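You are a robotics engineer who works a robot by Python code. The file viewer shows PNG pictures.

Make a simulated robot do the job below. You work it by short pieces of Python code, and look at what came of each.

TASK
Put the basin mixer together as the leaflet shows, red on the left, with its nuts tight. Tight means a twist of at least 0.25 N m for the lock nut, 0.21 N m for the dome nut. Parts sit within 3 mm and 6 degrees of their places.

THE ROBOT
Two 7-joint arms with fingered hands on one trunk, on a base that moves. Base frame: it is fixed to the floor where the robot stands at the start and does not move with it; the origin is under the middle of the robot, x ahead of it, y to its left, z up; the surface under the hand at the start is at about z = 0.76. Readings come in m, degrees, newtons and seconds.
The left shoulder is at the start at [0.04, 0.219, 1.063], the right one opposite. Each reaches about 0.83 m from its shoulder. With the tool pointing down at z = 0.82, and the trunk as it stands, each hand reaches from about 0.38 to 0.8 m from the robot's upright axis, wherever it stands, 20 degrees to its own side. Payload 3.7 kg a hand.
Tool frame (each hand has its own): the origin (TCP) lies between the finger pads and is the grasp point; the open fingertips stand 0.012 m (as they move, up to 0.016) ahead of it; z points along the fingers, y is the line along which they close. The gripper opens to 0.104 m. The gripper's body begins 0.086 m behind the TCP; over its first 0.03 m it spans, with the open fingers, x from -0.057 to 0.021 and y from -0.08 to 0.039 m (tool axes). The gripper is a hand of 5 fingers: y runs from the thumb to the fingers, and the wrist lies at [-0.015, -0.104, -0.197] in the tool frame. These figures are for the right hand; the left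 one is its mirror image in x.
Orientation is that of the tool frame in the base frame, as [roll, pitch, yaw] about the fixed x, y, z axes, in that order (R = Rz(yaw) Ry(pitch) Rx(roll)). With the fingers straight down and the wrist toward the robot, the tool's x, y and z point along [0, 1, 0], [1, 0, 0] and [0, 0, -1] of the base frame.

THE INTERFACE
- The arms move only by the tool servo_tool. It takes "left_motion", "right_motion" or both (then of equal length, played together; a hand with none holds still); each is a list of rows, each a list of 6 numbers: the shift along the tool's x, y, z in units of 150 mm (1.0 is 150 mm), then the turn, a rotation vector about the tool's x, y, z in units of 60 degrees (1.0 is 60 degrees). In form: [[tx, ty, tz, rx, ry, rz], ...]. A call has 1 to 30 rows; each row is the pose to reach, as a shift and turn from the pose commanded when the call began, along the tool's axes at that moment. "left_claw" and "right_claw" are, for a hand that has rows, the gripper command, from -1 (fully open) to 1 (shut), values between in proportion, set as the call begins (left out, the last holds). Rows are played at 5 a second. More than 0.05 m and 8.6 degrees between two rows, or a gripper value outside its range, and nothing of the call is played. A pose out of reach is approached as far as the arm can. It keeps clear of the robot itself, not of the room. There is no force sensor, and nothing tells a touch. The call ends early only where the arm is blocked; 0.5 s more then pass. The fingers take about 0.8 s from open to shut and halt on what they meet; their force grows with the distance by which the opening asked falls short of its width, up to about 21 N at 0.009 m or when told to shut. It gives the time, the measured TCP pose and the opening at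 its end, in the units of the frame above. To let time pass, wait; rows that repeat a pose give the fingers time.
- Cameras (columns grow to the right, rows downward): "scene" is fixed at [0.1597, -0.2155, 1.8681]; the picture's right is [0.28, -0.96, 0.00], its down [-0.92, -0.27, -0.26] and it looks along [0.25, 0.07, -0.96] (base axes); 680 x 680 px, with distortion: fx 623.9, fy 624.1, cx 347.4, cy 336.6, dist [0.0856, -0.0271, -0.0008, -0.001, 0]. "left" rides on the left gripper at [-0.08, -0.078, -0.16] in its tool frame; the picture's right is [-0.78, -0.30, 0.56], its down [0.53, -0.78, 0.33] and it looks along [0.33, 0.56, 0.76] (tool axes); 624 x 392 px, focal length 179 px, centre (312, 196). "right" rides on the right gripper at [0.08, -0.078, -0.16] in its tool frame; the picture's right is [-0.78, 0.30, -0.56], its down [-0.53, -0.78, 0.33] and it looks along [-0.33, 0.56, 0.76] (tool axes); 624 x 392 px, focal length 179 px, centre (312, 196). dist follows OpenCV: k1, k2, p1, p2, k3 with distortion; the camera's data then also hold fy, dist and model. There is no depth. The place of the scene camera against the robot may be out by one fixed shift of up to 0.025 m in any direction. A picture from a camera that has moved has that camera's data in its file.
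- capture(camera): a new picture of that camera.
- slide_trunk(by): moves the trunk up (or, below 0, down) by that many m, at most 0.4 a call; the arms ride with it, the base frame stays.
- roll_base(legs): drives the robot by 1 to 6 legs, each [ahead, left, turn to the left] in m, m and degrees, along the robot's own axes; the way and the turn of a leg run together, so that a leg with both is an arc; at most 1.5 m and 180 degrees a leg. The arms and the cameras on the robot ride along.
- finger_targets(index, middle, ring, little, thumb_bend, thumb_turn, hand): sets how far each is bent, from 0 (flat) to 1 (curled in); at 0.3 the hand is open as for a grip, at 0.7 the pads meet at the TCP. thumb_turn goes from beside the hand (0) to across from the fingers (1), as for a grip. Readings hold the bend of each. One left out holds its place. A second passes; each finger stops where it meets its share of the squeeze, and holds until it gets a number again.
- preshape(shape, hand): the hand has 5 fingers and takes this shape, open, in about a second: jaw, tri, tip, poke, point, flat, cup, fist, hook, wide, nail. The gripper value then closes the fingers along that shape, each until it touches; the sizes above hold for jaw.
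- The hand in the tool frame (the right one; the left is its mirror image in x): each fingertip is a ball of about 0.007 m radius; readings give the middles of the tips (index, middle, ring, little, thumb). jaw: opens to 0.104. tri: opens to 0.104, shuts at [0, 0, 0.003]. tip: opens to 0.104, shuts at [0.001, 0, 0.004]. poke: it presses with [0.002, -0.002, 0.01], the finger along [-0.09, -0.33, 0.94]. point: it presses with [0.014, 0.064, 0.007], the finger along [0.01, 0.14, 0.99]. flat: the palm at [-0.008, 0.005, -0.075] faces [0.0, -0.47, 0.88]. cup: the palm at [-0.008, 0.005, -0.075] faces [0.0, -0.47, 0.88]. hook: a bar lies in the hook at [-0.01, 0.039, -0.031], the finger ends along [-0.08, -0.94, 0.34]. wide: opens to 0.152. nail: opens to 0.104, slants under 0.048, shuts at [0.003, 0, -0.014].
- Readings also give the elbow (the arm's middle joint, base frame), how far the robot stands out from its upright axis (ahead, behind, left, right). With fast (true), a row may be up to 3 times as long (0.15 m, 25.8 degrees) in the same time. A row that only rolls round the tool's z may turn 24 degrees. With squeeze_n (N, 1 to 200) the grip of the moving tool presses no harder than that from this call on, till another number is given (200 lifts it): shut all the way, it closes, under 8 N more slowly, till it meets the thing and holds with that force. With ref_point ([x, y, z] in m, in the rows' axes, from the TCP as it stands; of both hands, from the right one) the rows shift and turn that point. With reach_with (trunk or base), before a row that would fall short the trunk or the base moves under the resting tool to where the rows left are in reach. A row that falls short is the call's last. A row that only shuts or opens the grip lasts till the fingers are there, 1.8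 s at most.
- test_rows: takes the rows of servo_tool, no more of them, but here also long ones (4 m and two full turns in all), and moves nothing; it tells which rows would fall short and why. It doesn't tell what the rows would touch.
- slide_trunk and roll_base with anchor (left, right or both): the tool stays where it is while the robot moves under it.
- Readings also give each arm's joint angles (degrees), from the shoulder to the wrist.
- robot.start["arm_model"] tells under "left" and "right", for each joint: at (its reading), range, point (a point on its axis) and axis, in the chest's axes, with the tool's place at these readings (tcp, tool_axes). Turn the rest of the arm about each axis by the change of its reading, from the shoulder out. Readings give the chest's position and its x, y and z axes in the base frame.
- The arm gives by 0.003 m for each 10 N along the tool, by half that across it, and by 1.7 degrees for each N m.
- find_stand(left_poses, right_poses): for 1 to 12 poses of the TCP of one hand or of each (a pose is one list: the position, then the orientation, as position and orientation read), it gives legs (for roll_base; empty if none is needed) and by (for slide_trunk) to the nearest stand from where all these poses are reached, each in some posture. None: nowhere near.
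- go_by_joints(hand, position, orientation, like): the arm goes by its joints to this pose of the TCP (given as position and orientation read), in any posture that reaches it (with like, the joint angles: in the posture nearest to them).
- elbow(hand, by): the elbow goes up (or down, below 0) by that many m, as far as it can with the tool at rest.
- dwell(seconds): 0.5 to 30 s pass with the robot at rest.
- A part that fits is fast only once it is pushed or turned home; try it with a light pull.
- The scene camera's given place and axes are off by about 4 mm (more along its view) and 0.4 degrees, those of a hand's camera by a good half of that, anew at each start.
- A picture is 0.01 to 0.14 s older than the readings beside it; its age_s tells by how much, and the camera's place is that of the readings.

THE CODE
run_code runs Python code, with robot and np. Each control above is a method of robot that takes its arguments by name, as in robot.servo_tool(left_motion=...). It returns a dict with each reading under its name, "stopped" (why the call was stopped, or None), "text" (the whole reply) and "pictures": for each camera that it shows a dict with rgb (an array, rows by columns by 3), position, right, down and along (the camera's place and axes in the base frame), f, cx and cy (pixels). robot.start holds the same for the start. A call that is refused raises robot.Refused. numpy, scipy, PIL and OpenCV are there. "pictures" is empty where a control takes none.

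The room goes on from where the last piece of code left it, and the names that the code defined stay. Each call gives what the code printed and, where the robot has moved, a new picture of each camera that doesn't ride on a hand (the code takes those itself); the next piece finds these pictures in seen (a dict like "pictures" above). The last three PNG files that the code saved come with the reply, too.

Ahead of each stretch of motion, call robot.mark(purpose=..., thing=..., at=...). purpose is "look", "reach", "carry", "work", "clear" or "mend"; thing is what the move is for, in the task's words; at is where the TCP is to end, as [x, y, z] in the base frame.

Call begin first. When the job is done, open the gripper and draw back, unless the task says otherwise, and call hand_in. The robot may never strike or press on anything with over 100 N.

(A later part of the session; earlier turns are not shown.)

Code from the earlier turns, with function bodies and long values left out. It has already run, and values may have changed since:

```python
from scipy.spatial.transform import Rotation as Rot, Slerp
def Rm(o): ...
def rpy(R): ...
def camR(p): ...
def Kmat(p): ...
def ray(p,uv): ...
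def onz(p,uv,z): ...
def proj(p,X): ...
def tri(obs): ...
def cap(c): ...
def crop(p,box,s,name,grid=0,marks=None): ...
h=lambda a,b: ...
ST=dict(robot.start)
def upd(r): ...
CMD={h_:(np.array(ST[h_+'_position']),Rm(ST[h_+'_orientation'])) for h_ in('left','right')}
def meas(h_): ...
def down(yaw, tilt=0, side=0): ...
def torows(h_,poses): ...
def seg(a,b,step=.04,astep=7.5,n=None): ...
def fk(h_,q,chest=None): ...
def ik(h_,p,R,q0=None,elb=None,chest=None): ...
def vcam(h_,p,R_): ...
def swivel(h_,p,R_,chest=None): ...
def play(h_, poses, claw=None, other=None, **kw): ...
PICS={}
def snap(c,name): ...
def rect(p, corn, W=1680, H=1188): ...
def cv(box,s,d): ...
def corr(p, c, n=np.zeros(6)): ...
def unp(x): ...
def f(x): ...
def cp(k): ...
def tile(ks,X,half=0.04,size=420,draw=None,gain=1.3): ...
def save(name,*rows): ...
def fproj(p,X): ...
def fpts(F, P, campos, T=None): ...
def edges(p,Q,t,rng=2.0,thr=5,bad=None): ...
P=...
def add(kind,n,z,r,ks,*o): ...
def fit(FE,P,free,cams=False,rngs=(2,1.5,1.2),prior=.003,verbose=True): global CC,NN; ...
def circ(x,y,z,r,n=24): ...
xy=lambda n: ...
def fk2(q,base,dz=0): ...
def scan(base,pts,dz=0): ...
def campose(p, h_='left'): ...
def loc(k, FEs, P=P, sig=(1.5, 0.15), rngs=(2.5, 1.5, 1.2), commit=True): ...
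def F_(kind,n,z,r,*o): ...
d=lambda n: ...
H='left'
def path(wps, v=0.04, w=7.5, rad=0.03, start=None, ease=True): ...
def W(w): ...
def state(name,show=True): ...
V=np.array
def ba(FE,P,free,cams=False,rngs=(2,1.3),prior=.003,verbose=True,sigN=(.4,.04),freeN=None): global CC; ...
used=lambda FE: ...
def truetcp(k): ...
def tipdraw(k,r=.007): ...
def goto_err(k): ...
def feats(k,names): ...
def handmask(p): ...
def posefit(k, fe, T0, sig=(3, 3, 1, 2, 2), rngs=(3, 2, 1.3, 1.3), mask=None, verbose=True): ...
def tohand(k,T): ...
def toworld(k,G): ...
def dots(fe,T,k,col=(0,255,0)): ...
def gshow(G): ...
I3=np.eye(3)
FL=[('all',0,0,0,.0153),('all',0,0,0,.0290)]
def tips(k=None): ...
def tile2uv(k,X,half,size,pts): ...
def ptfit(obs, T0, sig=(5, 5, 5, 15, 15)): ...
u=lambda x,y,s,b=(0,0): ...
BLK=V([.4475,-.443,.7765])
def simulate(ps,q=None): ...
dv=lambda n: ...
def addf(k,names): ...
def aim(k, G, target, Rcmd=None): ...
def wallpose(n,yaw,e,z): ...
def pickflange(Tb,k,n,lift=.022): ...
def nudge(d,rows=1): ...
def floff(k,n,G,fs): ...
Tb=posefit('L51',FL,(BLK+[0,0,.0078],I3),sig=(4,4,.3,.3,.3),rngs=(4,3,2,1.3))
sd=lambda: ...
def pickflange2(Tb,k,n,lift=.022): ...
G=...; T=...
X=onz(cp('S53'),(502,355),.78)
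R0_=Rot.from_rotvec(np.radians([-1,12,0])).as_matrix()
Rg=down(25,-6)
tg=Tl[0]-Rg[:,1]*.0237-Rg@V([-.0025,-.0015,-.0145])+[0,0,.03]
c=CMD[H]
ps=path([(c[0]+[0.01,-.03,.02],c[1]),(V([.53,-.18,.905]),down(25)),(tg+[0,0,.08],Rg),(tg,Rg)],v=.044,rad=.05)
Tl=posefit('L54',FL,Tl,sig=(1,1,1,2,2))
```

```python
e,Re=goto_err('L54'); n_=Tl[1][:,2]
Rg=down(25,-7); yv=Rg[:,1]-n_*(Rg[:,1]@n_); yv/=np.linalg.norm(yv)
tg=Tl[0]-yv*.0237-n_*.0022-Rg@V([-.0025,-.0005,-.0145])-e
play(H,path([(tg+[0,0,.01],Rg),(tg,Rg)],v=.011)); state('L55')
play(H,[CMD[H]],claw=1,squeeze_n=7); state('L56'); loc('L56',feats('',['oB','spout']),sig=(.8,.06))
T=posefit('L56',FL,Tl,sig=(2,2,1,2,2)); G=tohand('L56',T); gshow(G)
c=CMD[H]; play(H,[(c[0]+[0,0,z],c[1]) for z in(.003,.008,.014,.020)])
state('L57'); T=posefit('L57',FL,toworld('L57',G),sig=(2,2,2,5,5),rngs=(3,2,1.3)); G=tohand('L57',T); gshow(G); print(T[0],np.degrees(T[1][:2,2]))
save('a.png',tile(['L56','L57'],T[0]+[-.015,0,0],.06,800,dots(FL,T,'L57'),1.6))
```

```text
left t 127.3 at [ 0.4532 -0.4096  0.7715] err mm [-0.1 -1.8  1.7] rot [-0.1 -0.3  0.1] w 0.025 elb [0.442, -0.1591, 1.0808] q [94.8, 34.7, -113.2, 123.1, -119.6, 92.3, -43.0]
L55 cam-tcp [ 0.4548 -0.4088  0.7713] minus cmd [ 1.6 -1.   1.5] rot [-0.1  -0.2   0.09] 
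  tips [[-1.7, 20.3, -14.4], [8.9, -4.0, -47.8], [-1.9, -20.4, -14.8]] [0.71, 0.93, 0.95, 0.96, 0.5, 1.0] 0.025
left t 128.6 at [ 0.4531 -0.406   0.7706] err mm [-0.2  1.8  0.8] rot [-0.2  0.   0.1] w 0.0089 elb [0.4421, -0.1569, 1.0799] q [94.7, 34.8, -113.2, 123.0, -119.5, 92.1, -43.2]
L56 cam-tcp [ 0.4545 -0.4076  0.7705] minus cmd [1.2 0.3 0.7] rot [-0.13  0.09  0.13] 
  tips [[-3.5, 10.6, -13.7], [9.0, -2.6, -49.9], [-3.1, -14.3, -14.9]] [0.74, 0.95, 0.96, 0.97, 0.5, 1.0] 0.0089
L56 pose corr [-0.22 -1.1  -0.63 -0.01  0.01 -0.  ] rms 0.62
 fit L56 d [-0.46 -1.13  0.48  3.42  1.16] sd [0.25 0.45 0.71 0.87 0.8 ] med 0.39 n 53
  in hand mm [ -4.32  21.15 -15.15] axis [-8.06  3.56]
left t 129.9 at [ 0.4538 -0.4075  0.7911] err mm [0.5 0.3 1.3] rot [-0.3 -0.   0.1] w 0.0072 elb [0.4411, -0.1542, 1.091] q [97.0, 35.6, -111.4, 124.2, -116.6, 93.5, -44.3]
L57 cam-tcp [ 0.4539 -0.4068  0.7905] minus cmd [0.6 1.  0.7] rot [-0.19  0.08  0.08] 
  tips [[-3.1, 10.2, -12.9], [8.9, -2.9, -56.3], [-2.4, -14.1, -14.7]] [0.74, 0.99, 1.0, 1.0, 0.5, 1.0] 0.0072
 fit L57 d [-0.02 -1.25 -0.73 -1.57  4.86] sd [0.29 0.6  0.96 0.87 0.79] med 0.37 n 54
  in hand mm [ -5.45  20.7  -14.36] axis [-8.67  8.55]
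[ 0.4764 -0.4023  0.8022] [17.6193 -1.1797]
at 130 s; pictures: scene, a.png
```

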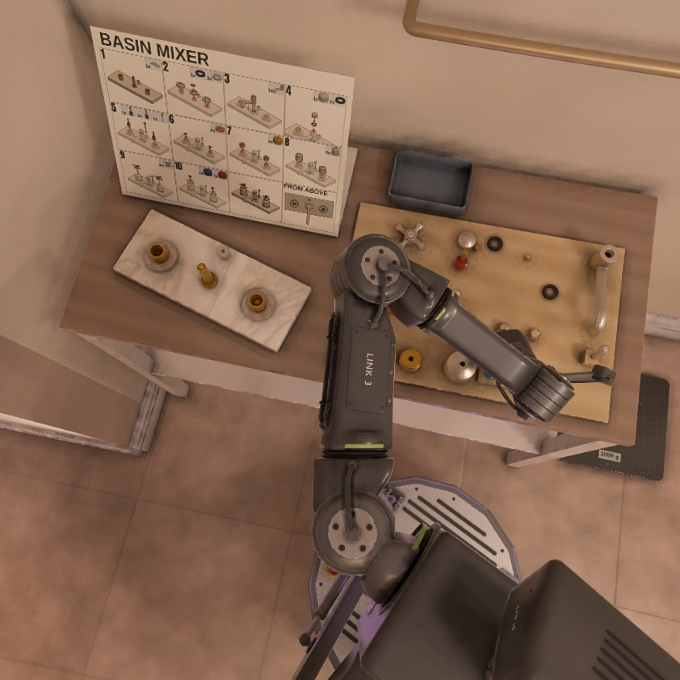

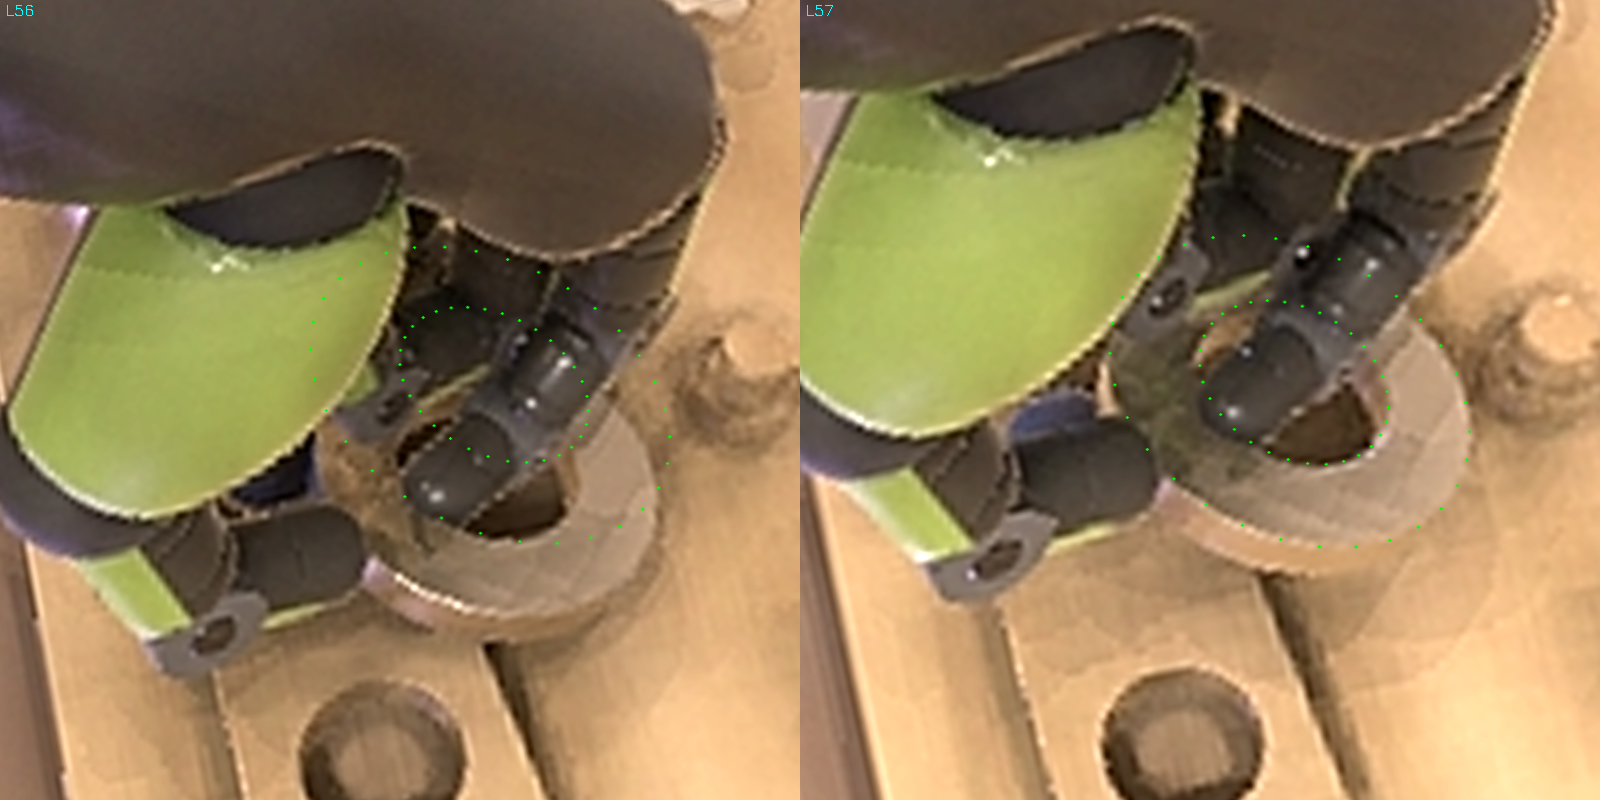

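```python
def level(Rc,G,frac=1.,want=V([0,0,1.])):
    a=Rc@G[1][:,2]; ax=np.cross(a,want); s=np.linalg.norm(ax)
    return Rot.from_rotvec(ax/(s+1e-12)*np.arcsin(s)*frac).as_matrix()@Rc
Rb=level(down(12),G,.75); e=V([.0005,-.0005,.001])
tg=BLK+[0,0,.0075]-Rb@G[0]-e
c=CMD[H]
ps=path([(V([tg[0],tg[1],.792]),Rb),(tg+[0,0,.008],Rb)],v=.014,w=4,rad=.012)+[(tg+[0,0,z],Rb) for z in(.003,-.0005)]
play(H,ps); state('L58')
c=CMD[H]; play(H,[c],claw=W(.021),squeeze_n=200)
play(H,path([(c[0]+[0,0,.016],c[1]),(V([.447,-.442,.815]),down(12,-1))],v=.016,rad=.008))
upd(robot.preshape(shape='tri',hand='left'))
p=state('L59'); loc('L59',feats('',['oB','spout']),sig=(.8,.06))
Tb=posefit('L59',FL,(BLK+[0,0,.0077],I3),sig=(4,4,.3,.5,.5),rngs=(4,3,2,1.3)); print(Tb[0],np.degrees(Tb[1][:2,2]))
for k in('L19','L20','L45a','L45','L52a','L52b','L29','L6'): print(k,(tips(k)[[0,1,4]]*1000).round(1).tolist(),PICS[k]['st']['left_bend'])
save('a.png',np.hstack([tile([k],truetcp(k)[0],.05,420,None,1.7) for k in('L19','L45a','L52b','L29')]),np.hstack([tile([k],truetcp(k)[0],.05,420,None,1.7) for k in('L22','L47','L52a','L6')]),tile(['L59'],Tb[0],.06,420,dots(FL,Tb,'L59'),1.6))
```

```text
left t 132.2 at [ 0.4285 -0.4431  0.7674] err mm [ 0.8 -0.2  2. ] rot [-0.2 -0.3  0.4] w 0.0081 elb [0.4517, -0.2114, 1.0692] q [92.5, 25.0, -119.5, 131.1, -138.7, 99.6, -32.8]
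L58 cam-tcp [ 0.4298 -0.4446  0.7679] minus cmd [ 2.1 -1.7  2.5] rot [-0.22 -0.25  0.39] 
  tips [[-2.8, 9.7, -14.0], [10.0, -2.7, -57.8], [-2.4, -14.1, -14.7]] [0.75, 1.0, 1.0, 1.0, 0.5, 1.0] 0.0081
left t 133.5 at [ 0.4279 -0.4432  0.767 ] err mm [ 0.2 -0.3  1.6] rot [-0.1 -0.2  0.3] w 0.0224 elb [0.4482, -0.2119, 1.0684] q [92.3, 25.0, -119.7, 131.1, -138.8, 99.6, -32.7]
left t 135.0 at [ 0.4461 -0.4436  0.8164] err mm [-0.9 -1.6  1.4] rot [-0.2 -0.   0.1] w 0.0219 elb [0.4432, -0.1859, 1.1092] q [100.4, 29.4, -111.2, 126.3, -120.2, 94.6, -49.2]
L59 cam-tcp [ 0.4476 -0.4432  0.8173] minus cmd [ 0.6 -1.2  2.3] rot [-0.2   0.01  0.1 ] 
  tips [[-7.7, 57.9, 2.9], [9.0, 52.2, 5.1], [-0.1, -57.9, 1.7]] [0.3, 0.35, 0.95, 0.96, 0.32, 0.97] 0.0982
L59 pose corr [-0.18 -0.94 -1.61 -0.01  0.01 -0.01] rms 1.12
 fit L59 d [ 4.72  1.72  0.02 -0.01 -0.12] sd [0.16 0.19 0.29 0.42 0.44] med 0.18 n 61
[ 0.4522 -0.4413  0.7842] [-0.1225  0.0053]
L19 [[-8.6, 32.0, 4.6], [9.0, 32.4, 3.9], [-0.4, -34.8, 2.5]] [0.51, 0.51, 0.96, 0.97, 0.5, 1.0]
L20 [[-8.7, 30.4, 5.3], [9.0, 32.4, 3.9], [0.1, -34.1, 2.5]] [0.51, 0.51, 1.0, 1.0, 0.5, 1.0]
L45a [[-8.8, 32.3, 4.7], [8.9, 30.7, 4.5], [0.0, -34.4, 3.4]] [0.51, 0.52, 0.99, 1.0, 0.51, 1.0]
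L45 [[-8.8, 32.3, 4.7], [8.9, 30.7, 4.5], [0.6, -34.8, 3.4]] [0.51, 0.51, 1.0, 1.0, 0.51, 1.0]
L52a [[-9.3, 30.9, 3.9], [9.1, 31.2, 3.6], [0.4, -37.0, 3.8]] [0.51, 0.51, 0.96, 0.96, 0.48, 1.0]
L52b [[-9.1, 31.2, 3.9], [8.7, 30.7, 4.0], [-0.1, -36.4, 2.9]] [0.51, 0.52, 0.96, 0.97, 0.49, 1.0]
L29 [[-9.7, 31.3, 4.3], [8.9, 32.2, 3.7], [-0.1, -35.0, 4.2]] [0.52, 0.51, 0.96, 0.97, 0.49, 1.0]
L6 [[-9.2, 33.8, 4.6], [9.3, 34.4, 4.8], [0.0, -36.2, 2.9]] [0.49, 0.48, 0.95, 0.96, 0.48, 0.99]
at 136 s; pictures: scene, a.png
```

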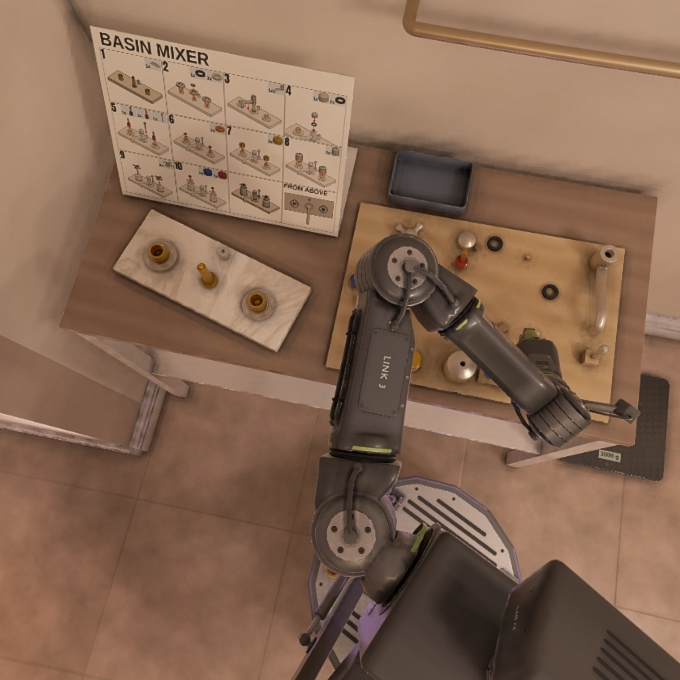

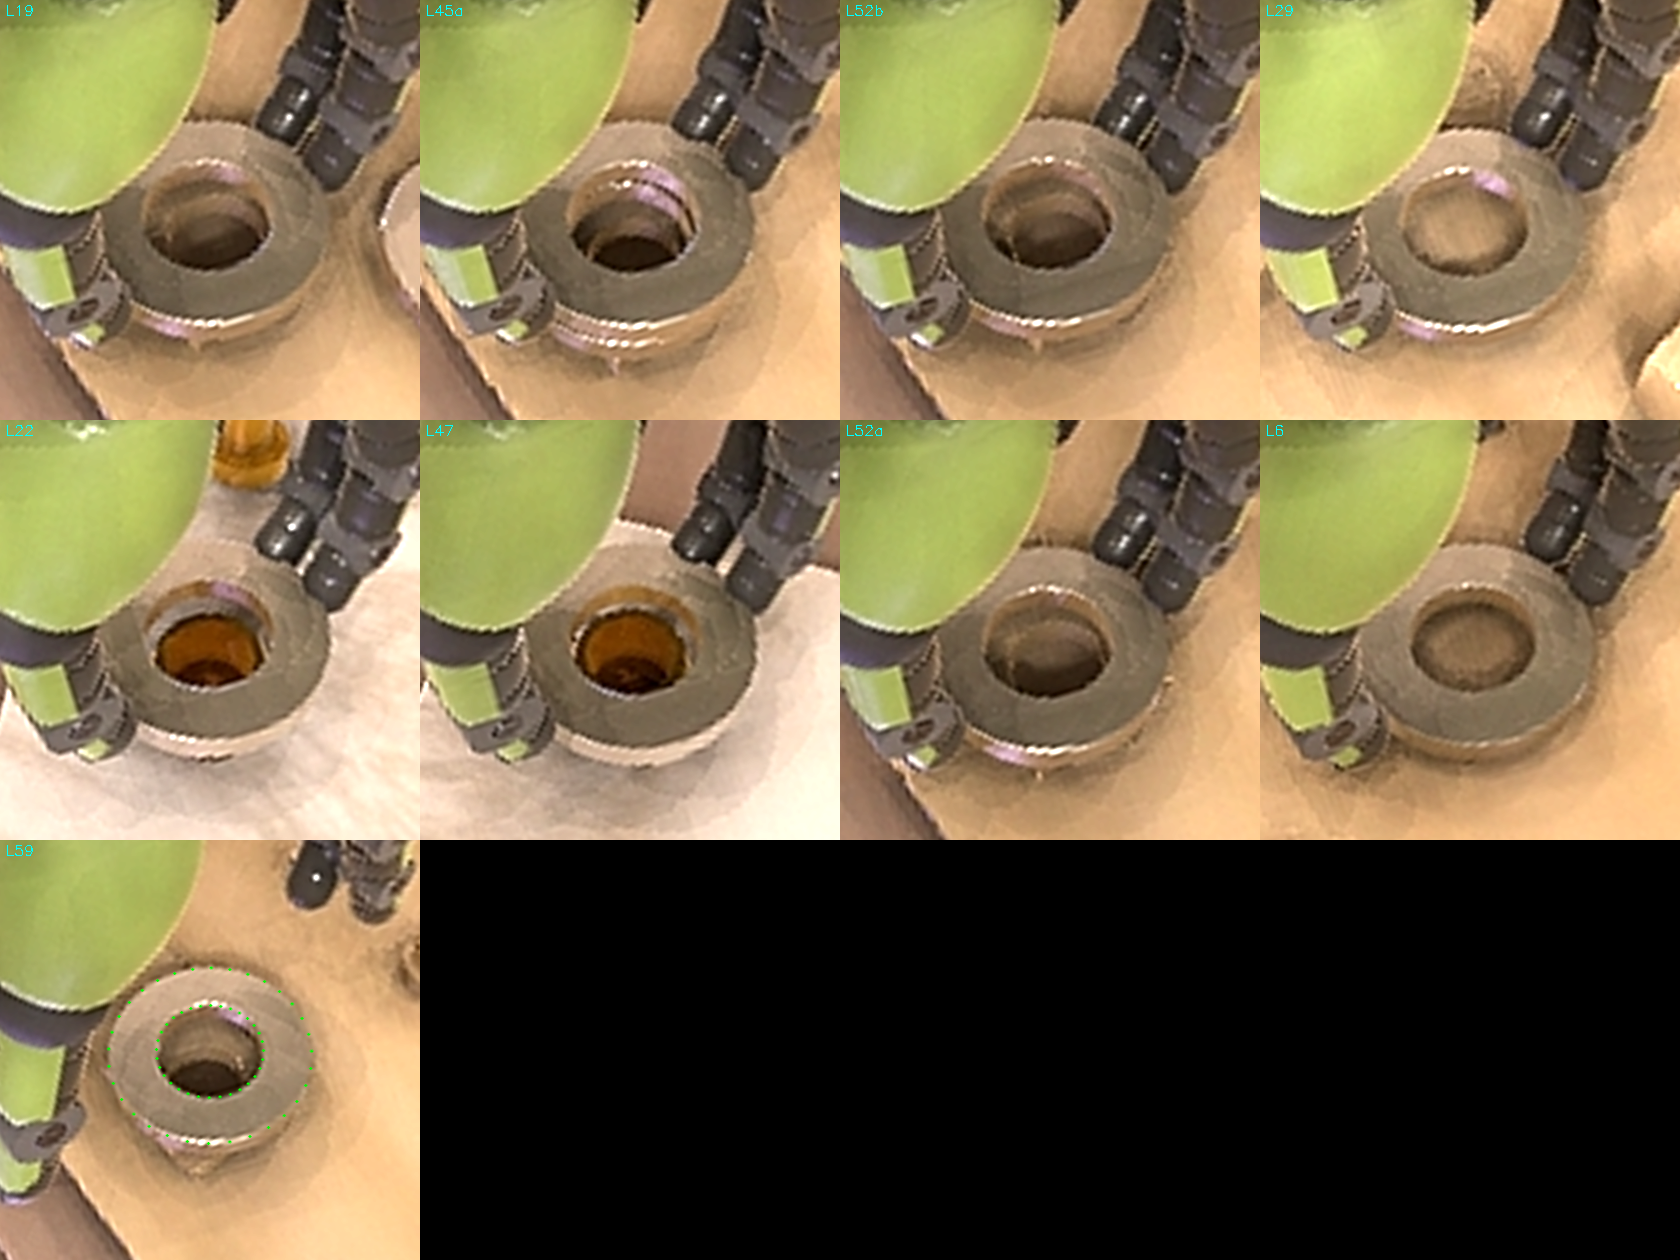

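```python
e,Re=goto_err('L59'); print(e); Rg=down(12,-1); tg=Tb[0]+[0,0,-.0002]-V([e[0],e[1],0])
play(H,path([(tg+[0,0,.012],Re.T@Rg),(tg,Re.T@Rg)],v=.012,w=6),claw=W(.072))
play(H,[CMD[H]],claw=1,squeeze_n=10)
state('L60'); loc('L60',feats('',['oB','spout']),sig=(.8,.06))
T=posefit('L60',FL,Tb,sig=(3,3,.4,.5,.5)); G6=tohand('L60',T); gshow(G6)
c=CMD[H]; play(H,[(c[0]+[0,0,z],c[1]) for z in(.002,.005,.010,.016,.022)])
state('L61'); T=posefit('L61',FL,toworld('L61',G6),sig=(2,2,.6,2,2)); G=tohand('L61',T); gshow(G)
save('a.png',tile(['L61'],T[0],.055,700,dots(FL,T,'L61'),1.6))
```

```text
[ 0.0004 -0.0021  0.0007]
left t 137.4 at [ 0.4509 -0.4387  0.7864] err mm [-0.9  0.4  2.4] rot [-0.5 -0.   0.2] w 0.0719 elb [0.4476, -0.1892, 1.0943] q [98.0, 29.0, -115.2, 125.0, -124.6, 91.8, -47.6]
left t 139.1 at [ 0.4511 -0.4386  0.7864] err mm [-0.7  0.5  2.4] rot [-0.5 -0.   0.2] w 0.0509 elb [0.4476, -0.1892, 1.0943] q [98.0, 29.1, -115.2, 125.0, -124.6, 91.8, -47.7]
L60 cam-tcp [ 0.4535 -0.4399  0.7854] minus cmd [ 1.7 -0.8  1.3] rot [-0.56 -0.05  0.18] 
  tips [[-8.8, 32.2, 3.9], [8.4, 31.5, 3.9], [0.1, -33.5, 2.4]] [0.51, 0.51, 0.99, 1.0, 0.51, 1.0] 0.0509
L60 pose corr [-1.64 -0.37 -0.63 -0.01  0.01 -0.  ] rms 1.07
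 fit L60 d [-0.95  0.86 -0.23 -0.28  0.43] sd [0.19 0.22 0.36 0.41 0.44] med 0.24 n 52
  in hand mm [ 0.02 -0.57  0.73] axis [-0.15 -0.65]
left t 140.5 at [ 0.4504 -0.4395  0.8075] err mm [-1.4 -0.4  1.5] rot [-0.4 -0.   0.2] w 0.0509 elb [0.4447, -0.1839, 1.1072] q [100.5, 29.9, -113.2, 126.0, -121.5, 92.9, -49.1]
L61 cam-tcp [ 0.4525 -0.4402  0.8073] minus cmd [ 0.7 -1.   1.3] rot [-0.47  0.03  0.08] 
  tips [[-8.8, 32.2, 3.9], [8.4, 31.5, 3.9], [0.1, -33.5, 2.4]] [0.51, 0.51, 1.0, 1.0, 0.51, 1.0] 0.0509
 fit L61 d [ 0.2   0.21 -0.14 -0.16  0.74] sd [0.23 0.29 0.52 0.77 0.87] med 0.29 n 53
  in hand mm [ 0.18 -0.33  0.87] axis [-0.15  0.11]
at 140 s; pictures: scene, a.png
```

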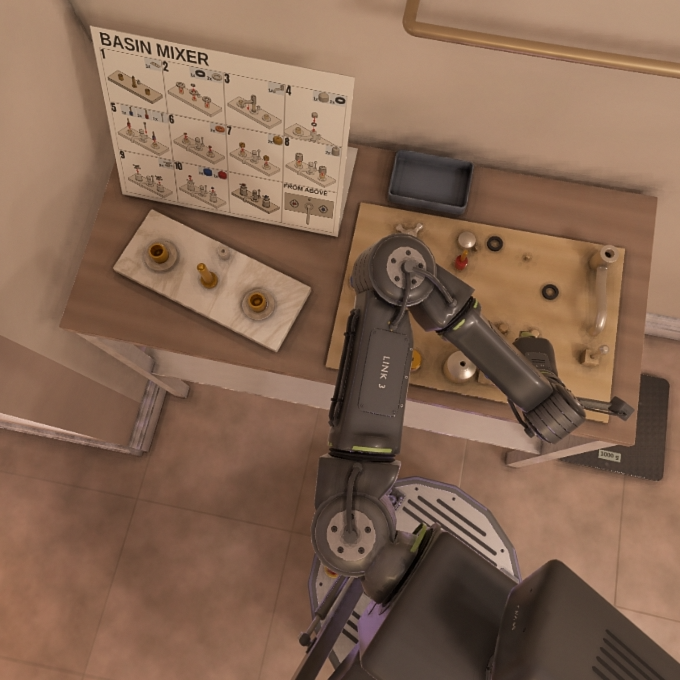

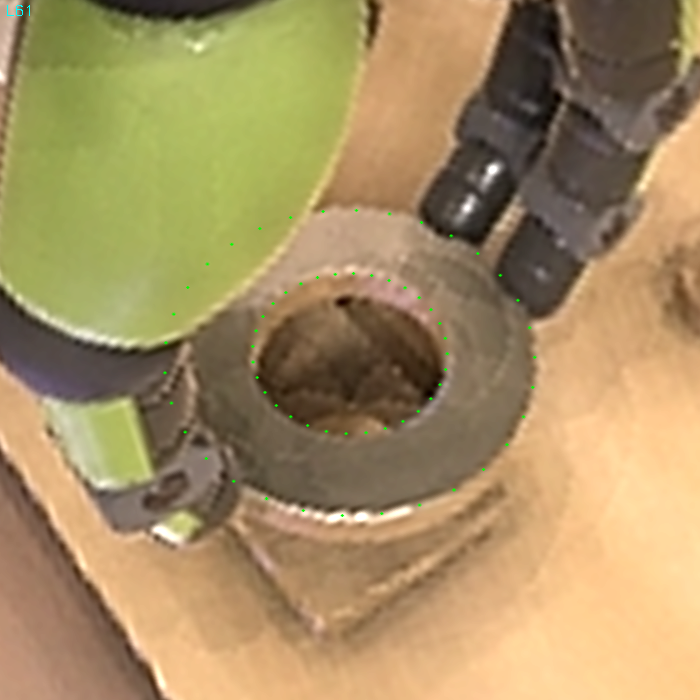

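```python
robot.mark(purpose='carry',thing='flange ring',at=[*xy('stud'),.792])
Rv=down(45,-1); e=V([.0003,.0005,-.002]); tg=V([*xy('stud'),.875])-Rv@G[0]-e
c=CMD[H]
ps=[(c[0]+[0,0,.005],c[1])]; ps+=path([(c[0]+[.03,.01,.07],down(12,-1)),(V([.52,-.2,.895]),down(22,-1)),(V([*xy('stud'),.90]),Rv),(tg,Rv)],v=.033,rad=.04,start=ps[0])
ps+=path([(tg+[0,0,-.06],Rv)],v=.014,start=ps[-1])
play(H,ps)
p=state('L62'); loc('L62',feats('',['vR','guide','wA','nutA']),sig=(.8,.06))
T=posefit('L62',FL,toworld('L62',G),sig=(1.5,1.5,.4,1,1)); G=tohand('L62',T); gshow(G); print('off',(T[0]-[*xy('stud'),.788])*1000)
save('a.png',tile(['L62'],T[0]-[0,0,.0],.06,900,dots(FL,T,'L62')+sd(),1.6))
```

```text
left t 147.1 at [0.4645 0.1429 0.8175] err mm [-0.9  0.5 -0.4] rot [-0.4 -0.2  0.1] w 0.0505 elb [0.0944, 0.0748, 0.967] q [122.3, 124.9, -110.8, 106.4, -132.1, 76.5, -131.3]
L62 cam-tcp [0.4655 0.1433 0.8161] minus cmd [ 0.1  1.  -1.8] rot [-0.25 -0.09  0.18] 
  tips [[-8.8, 32.2, 3.9], [8.4, 31.5, 3.9], [0.1, -33.5, 2.4]] [0.51, 0.51, 1.0, 1.0, 0.51, 1.0] 0.0505
L62 pose corr [-0.43 -1.43  0.27 -0.    0.    0.  ] rms 0.62
 fit L62 d [ 0.26 -0.09 -0.03 -0.8   0.36] sd [0.13 0.26 0.37 0.59 0.76] med 0.23 n 49
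  in hand mm [-0.07 -0.21  0.89] axis [0.16 0.94]
off [-0.3707 -1.0649 27.4548]
at 147 s; pictures: scene, a.png
```

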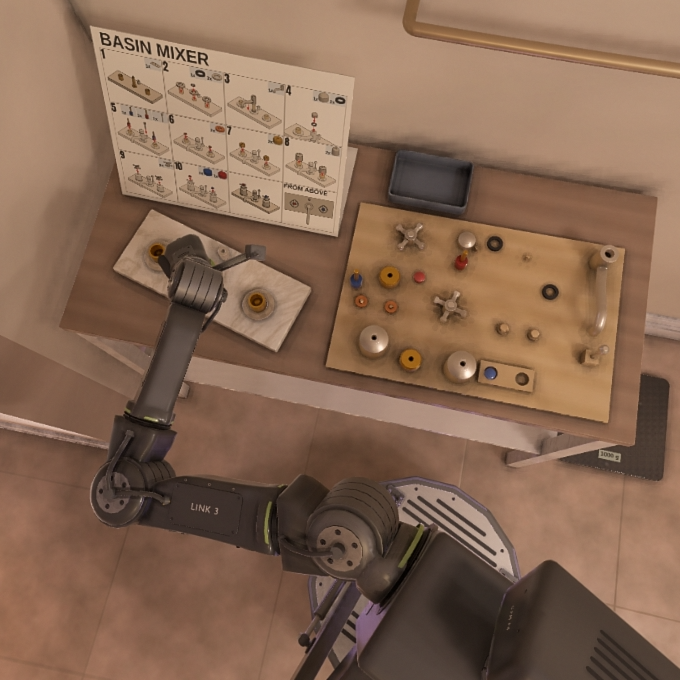

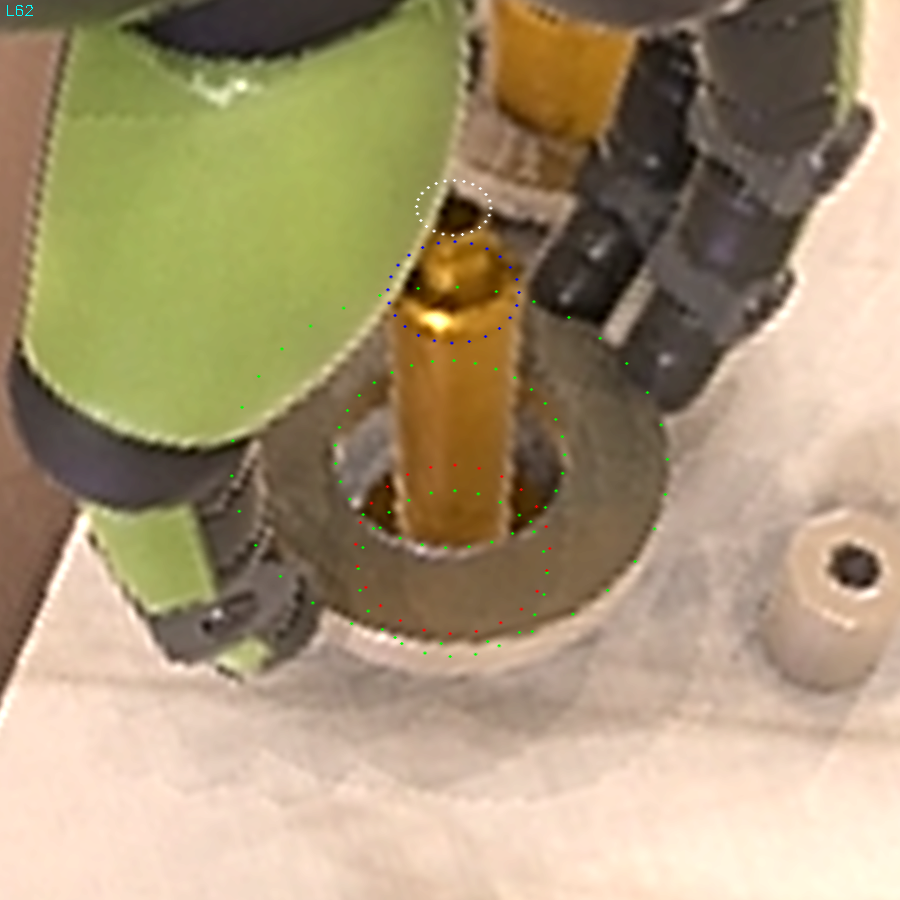

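```python
c=CMD[H]; play(H,path([(c[0]+[.0003,.0008,-.0175],c[1])],v=.008))
def stoff(k):
    state(k,False); loc(k,feats('',['vR','guide','wA','nutA'])+[F_('cyl','stud',.815,'s_r',.84)],sig=(.8,.06))
    T=posefit(k,FL,toworld(k,G),sig=(1.5,1.5,.5,1.5,1.5)); gshow(tohand(k,T)); o=T[0]-[*xy('stud'),.788]; print('off',o*1000); return T,o
T,o=stoff('L63')
if np.hypot(*o[:2])<.0015:
    c=CMD[H]; play(H,[(c[0]-o*[1,1,0]*.8+[0,0,-z],c[1]) for z in(.001,.004,.007,o[2]-.0015)]); T,o=stoff('L64')
k=list(PICS)[-1]; save('a.png',tile(['L63',k],T[0],.045,700,None,1.7))
```

```text
left t 148.2 at [0.466  0.1442 0.8   ] err mm [ 0.3  1.  -0.4] rot [-0.1 -0.1  0.1] w 0.0505 elb [0.0895, 0.077, 0.9644] q [121.7, 125.2, -113.6, 105.8, -133.2, 73.5, -129.9]
L63 pose corr [ 0.22  0.18  0.16  0.01 -0.01  0.  ] rms 0.54
 fit L63 d [ 0.21  0.04 -0.13  0.01  0.23] sd [0.14 0.31 0.45 0.75 0.98] med 0.19 n 49
  in hand mm [-0.19 -0.03  1.02] axis [-0.01  1.09]
off [ 0.2146 -1.0557 10.1252]
left t 149.3 at [0.4644 0.1444 0.7935] err mm [-1.1  0.4  1.8] rot [ 0.  -0.1  0.1] w 0.0501 elb [0.0888, 0.0723, 0.9621] q [123.3, 126.0, -115.5, 105.3, -134.4, 72.6, -130.2]
L64 pose corr [-0.99 -0.82  0.41 -0.   -0.    0.01] rms 0.76
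 fit L64 d [ 0.66 -0.31 -0.05 -0.27 -0.  ] sd [0.13 0.32 0.45 0.75 0.95] med 0.28 n 46
  in hand mm [-0.76  0.04  0.95] axis [0.35 1.13]
off [-0.1955 -0.1039  2.8492]
at 149 s; pictures: scene, a.png
```

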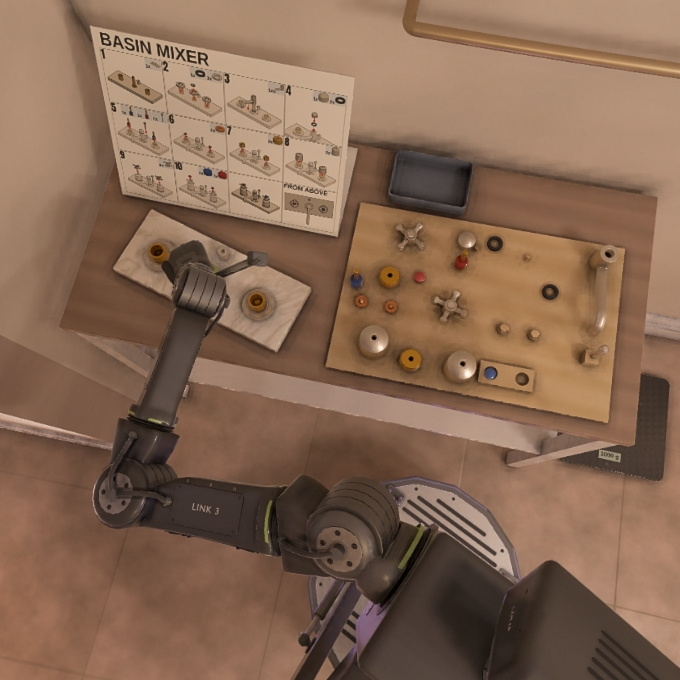

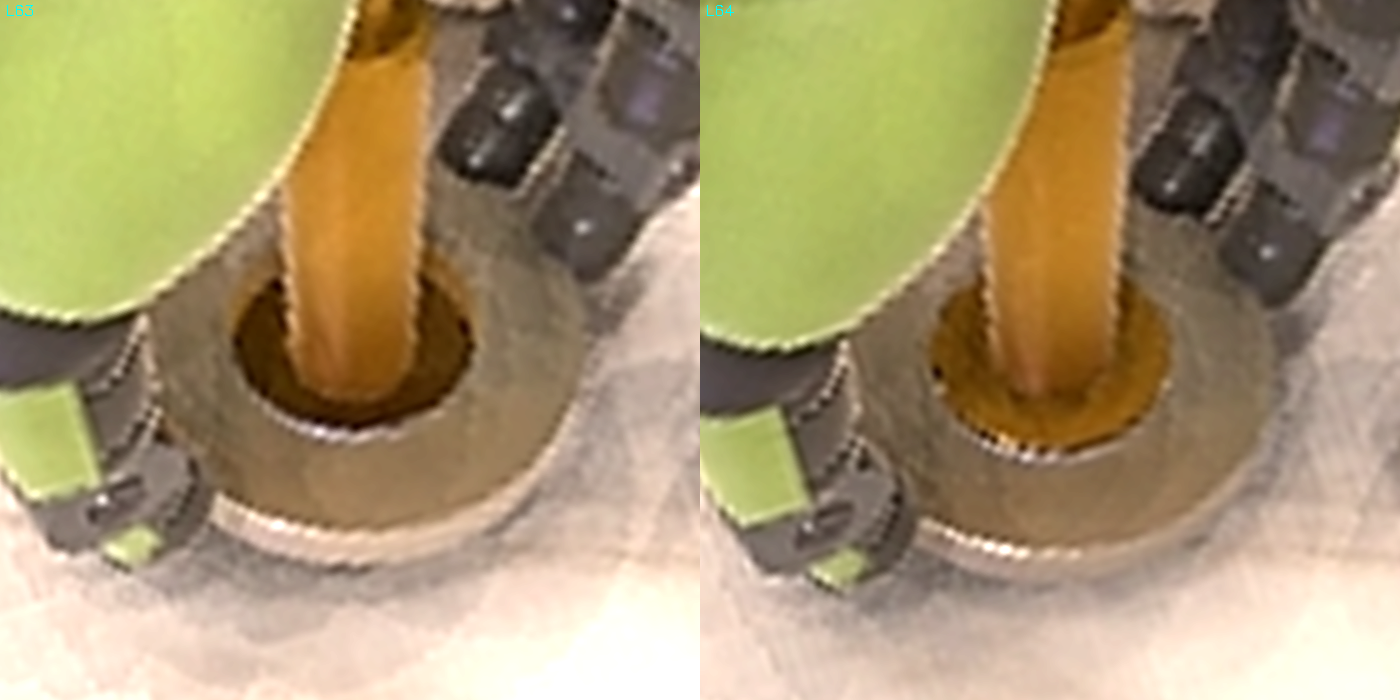

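```python
robot.mark(purpose='clear',thing='flange ring',at=list(CMD[H][0]+[0,0,.11]))
c=CMD[H]; play(H,[c],claw=W(.073))
play(H,path([(c[0]+[0,0,.112],c[1])],v=.04))
p=state('L65'); loc('L65',feats('',['vR','guide','wA','nutA'])+[F_('cyl','stud',.80,'s_r',.84)],sig=(.8,.06))
robot.mark(purpose='reach',thing='O-ring',at=[*xy('oB'),.762])
upd(robot.preshape(shape='nail',hand='left'))
Rg=down(0); tg=V([*xy('oB'),.778])-Rg@V([-.002,-.0012,0])-V([.001,-.0007,0])
ps=path([(V([.55,-.15,.905]),down(18)),(tg+[0,0,.09],Rg),(tg,Rg)],v=.044,rad=.06); simulate(ps)
play(H,ps+[ps[-1]],claw=W(.039),squeeze_n=200)
p=state('L66'); loc('L66',feats('',['oB','spout']),sig=(.8,.06)); print(goto_err('L66')[0]); S66=snap('scene','S66')
save('a.png',tile(['L65','S66'],[*xy('stud'),.79],.05,700,[circ(*xy('stud'),.788,.029),(circ(*xy('stud'),.7805,.03),(255,0,0))],1.4),tile(['L66'],[*xy('oB'),.775],.05,700,tipdraw('L66'),1.6))
```

```text
left t 150.6 at [0.4638 0.1447 0.7918] err mm [-1.7  0.7  0.1] rot [ 0.  -0.1  0.1] w 0.0755 elb [0.0888, 0.0723, 0.9621] q [123.2, 126.1, -115.6, 105.5, -134.6, 72.6, -130.1]
left t 152.0 at [0.4632 0.1438 0.9023] err mm [-2.3 -0.2 -1.4] rot [-0.1 -0.  -0. ] w 0.0737 elb [0.1122, 0.0854, 0.985] q [121.6, 120.4, -96.5, 106.4, -126.2, 89.1, -136.0]
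L65 cam-tcp [0.4651 0.1437 0.9022] minus cmd [-0.4 -0.3 -1.5] rot [-0.16 -0.05  0.03] 
  tips [[-8.8, 43.6, 4.1], [8.4, 44.2, 4.6], [-0.4, -44.8, 2.7]] [0.42, 0.42, 0.95, 0.97, 0.41, 0.99] 0.0737
L65 pose corr [-0.67 -0.84  0.11 -0.01  0.01  0.  ] rms 0.58
sim: rows 18 margin 19.6 elbow ymax 0.091 end q [  94.   31. -112.   91. -127.   68.  -86.] [ 0.4449 -0.1766  1.0731]
left t 159.6 at [ 0.6213 -0.4599  0.7815] err mm [-1.2 -1.5  3.5] rot [-0.3 -0.   0.3] w 0.0405 elb [0.4457, -0.1747, 1.0792] q [95.2, 31.4, -113.2, 92.7, -126.1, 67.1, -85.1]
L66 cam-tcp [ 0.6216 -0.461   0.7796] minus cmd [-0.9 -2.6  1.6] rot [-0.34  0.14  0.09] 
  tips [[-1.5, 26.7, -13.9], [8.8, -3.9, -47.1], [-1.6, -28.1, -14.8]] [0.65, 0.93, 0.95, 0.96, 0.43, 1.0] 0.0405
L66 pose corr [ 0.62 -0.2   0.21  0.   -0.   -0.01] rms 0.78
[-0.0003 -0.0028  0.0018]
at 160 s; pictures: scene, a.png
```

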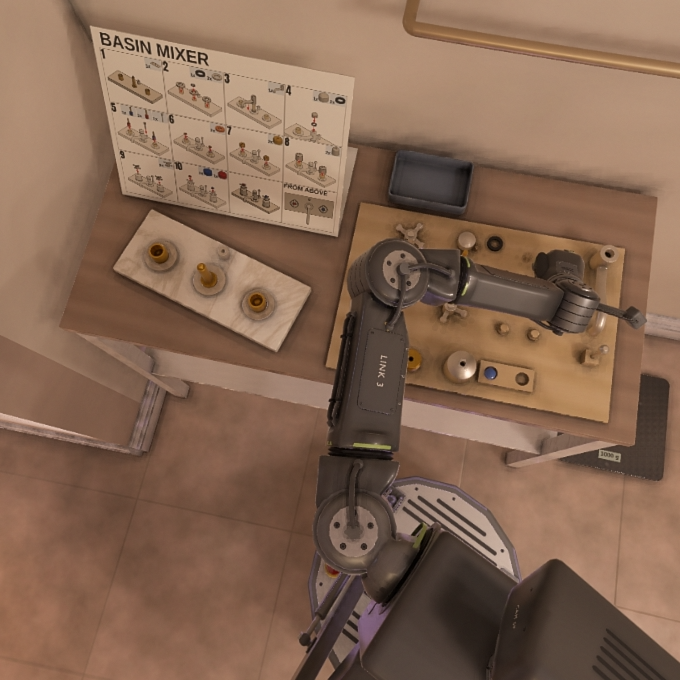

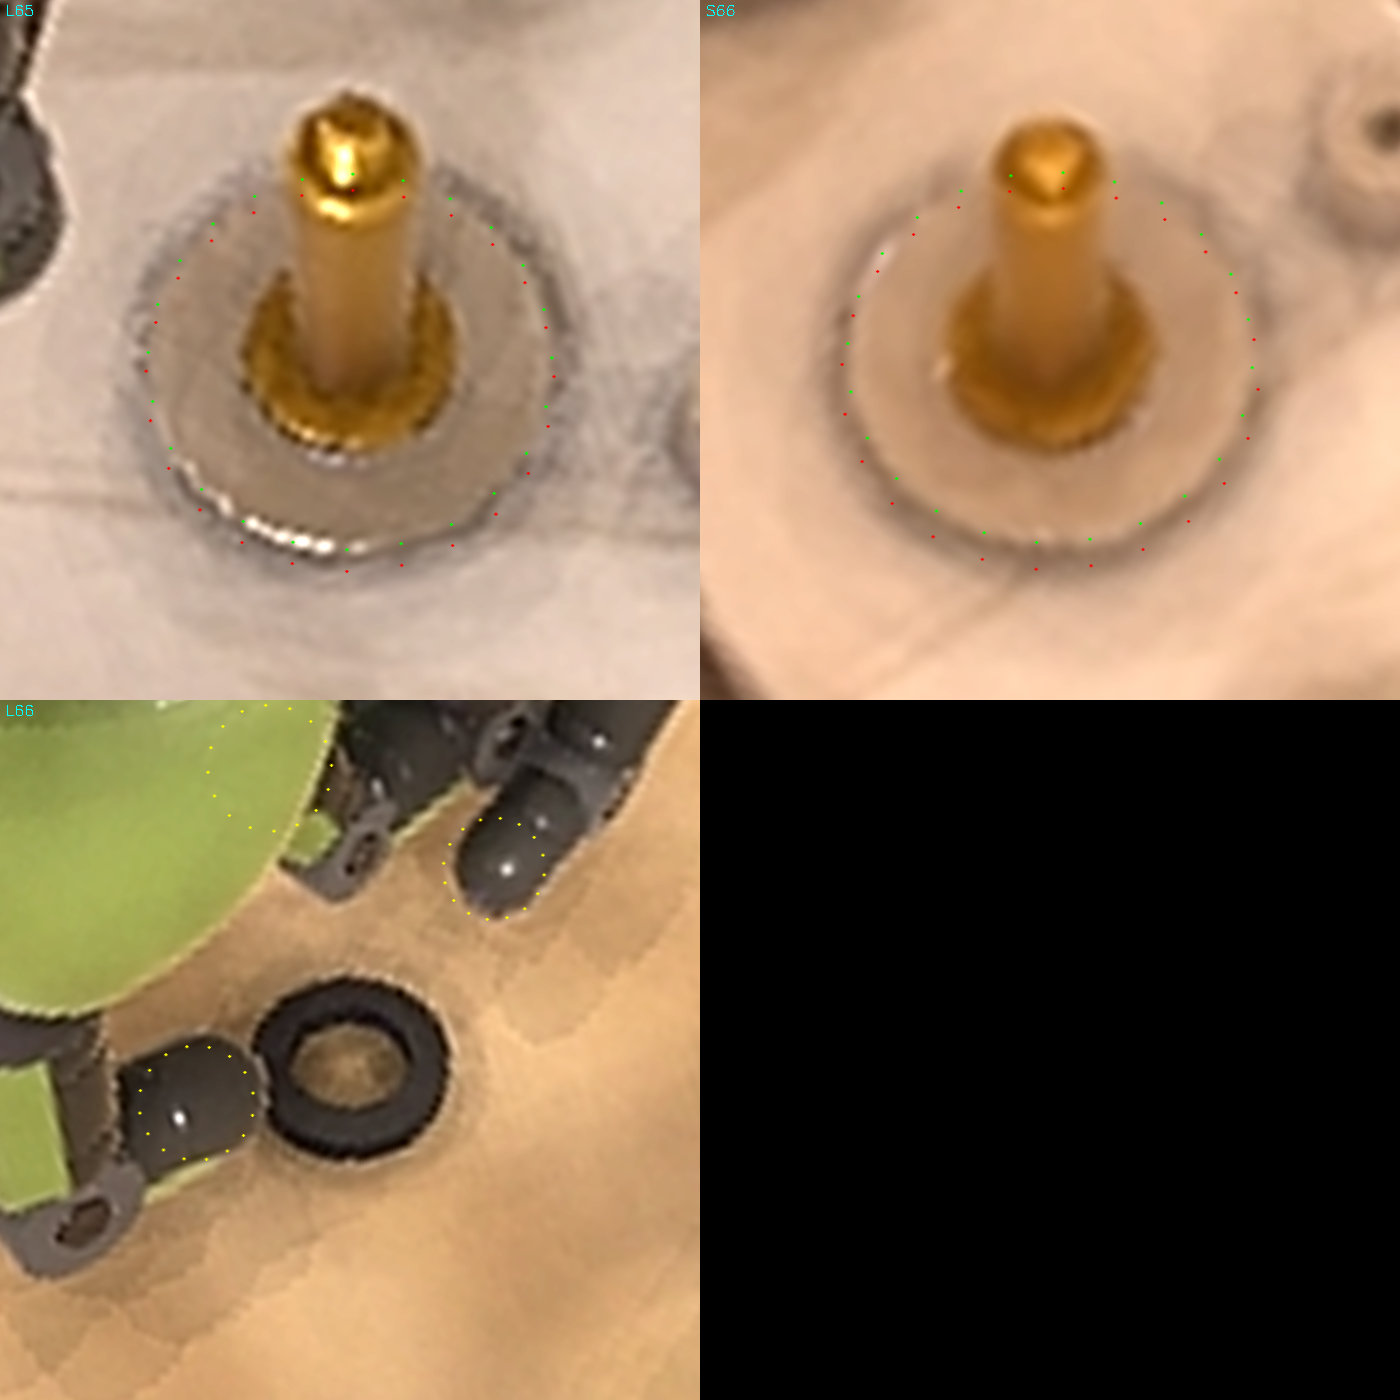

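```python
P['o_t']=.0045
OR=[('far',0,0,0,.0143),('near',0,0,-.0045,.0143),('near',0,0,0,.0082),('far',0,0,-.0045,.0082)]
To=posefit('L66',OR,(V([*xy('oB'),.7732]),I3),sig=(1,1,.1,.1,.1))
e,Re=goto_err('L66'); e=V([e[0],e[1]+.0007,.001])
tg=V([*To[0][:2],.7592])-Rg@V([-.0022,-.0010,0])-e
play(H,path([(tg,Rg)],v=.009)); state('L67')
play(H,[CMD[H]],claw=1,squeeze_n=5); state('L68'); loc('L68',feats('',['spout']),sig=(.8,.06))
T=posefit('L68',OR,To,sig=(2,2,.5,3,3)); G=tohand('L68',T); gshow(G)
robot.mark(purpose='carry',thing='O-ring',at=[*xy('stud'),.83])
c=CMD[H]; play(H,[(c[0]+[0,0,z],c[1]) for z in(.006,.014,.022,.030)])
state('L69'); T=posefit('L69',OR,toworld('L69',G),sig=(2,2,1,8,8)); G=tohand('L69',T); gshow(G)
save('a.png',np.hstack([tile([k],truetcp(k)[0]+[0,0,.01],.04,800,dots(OR,T,k) if k=='L69' else None,1.8) for k in('L68','L69')]))
```

```text
fit L66 d [-0.02 -0.02  0.02  0.02 -0.02] sd [0.12 0.12 0.1  0.1  0.1 ] med 0.19 n 60
left t 160.7 at [ 0.6228 -0.4564  0.7591] err mm [-0.8  0.5  0.9] rot [-0.3 -0.   0.3] w 0.0405 elb [0.4442, -0.1755, 1.0699] q [93.0, 31.2, -114.0, 91.5, -128.2, 65.4, -84.1]
L67 cam-tcp [ 0.6245 -0.4578  0.7606] minus cmd [ 0.9 -1.   2.4] rot [-0.33  0.02  0.13] 
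  tips [[-1.5, 26.7, -13.9], [8.8, -3.9, -47.1], [-1.6, -28.1, -14.8]] [0.65, 0.93, 0.95, 0.96, 0.43, 1.0] 0.0405
left t 161.8 at [ 0.6231 -0.456   0.7596] err mm [-0.5  0.9  1.4] rot [-0.3 -0.1  0.3] w 0.0238 elb [0.4442, -0.1755, 1.0699] q [93.1, 31.3, -114.0, 91.4, -128.2, 65.4, -84.2]
L68 cam-tcp [ 0.6248 -0.4575  0.7611] minus cmd [ 1.3 -0.7  2.9] rot [-0.34 -0.02  0.15] 
  tips [[-1.8, 17.4, -12.9], [8.8, -3.9, -47.1], [-2.3, -22.2, -15.2]] [0.72, 0.93, 0.95, 0.96, 0.5, 1.0] 0.0238
L68 pose corr [-0.24 -0.37 -0.67 -0.    0.01 -0.  ] rms 1.05
 fit L68 d [ 0.53 -0.54  0.1   2.45 -2.  ] sd [0.26 0.25 0.47 1.26 1.15] med 0.15 n 53
  in hand mm [ -3.86  -1.76 -12.93] axis [-2.8  -2.01]
left t 163.1 at [ 0.6239 -0.4563  0.7912] err mm [0.3 0.6 3. ] rot [-0.3 -0.   0.3] w 0.0219 elb [0.444, -0.1696, 1.0899] q [97.9, 31.8, -114.4, 93.5, -124.0, 66.9, -85.6]
L69 cam-tcp [ 0.6227 -0.458   0.79  ] minus cmd [-0.8 -1.2  1.8] rot [-0.29  0.02  0.21] 
  tips [[-2.9, 18.5, -14.1], [9.0, -3.0, -56.5], [-2.5, -20.0, -15.5]] [0.72, 0.99, 1.0, 1.0, 0.5, 1.0] 0.0219
 fit L69 d [ 0.34 -1.09 -0.45  1.69 -3.58] sd [0.4  0.37 0.78 1.37 1.39] med 0.13 n 54
  in hand mm [ -4.95  -1.42 -12.47] axis [-4.46 -5.58]
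at 163 s; pictures: scene, a.png
```

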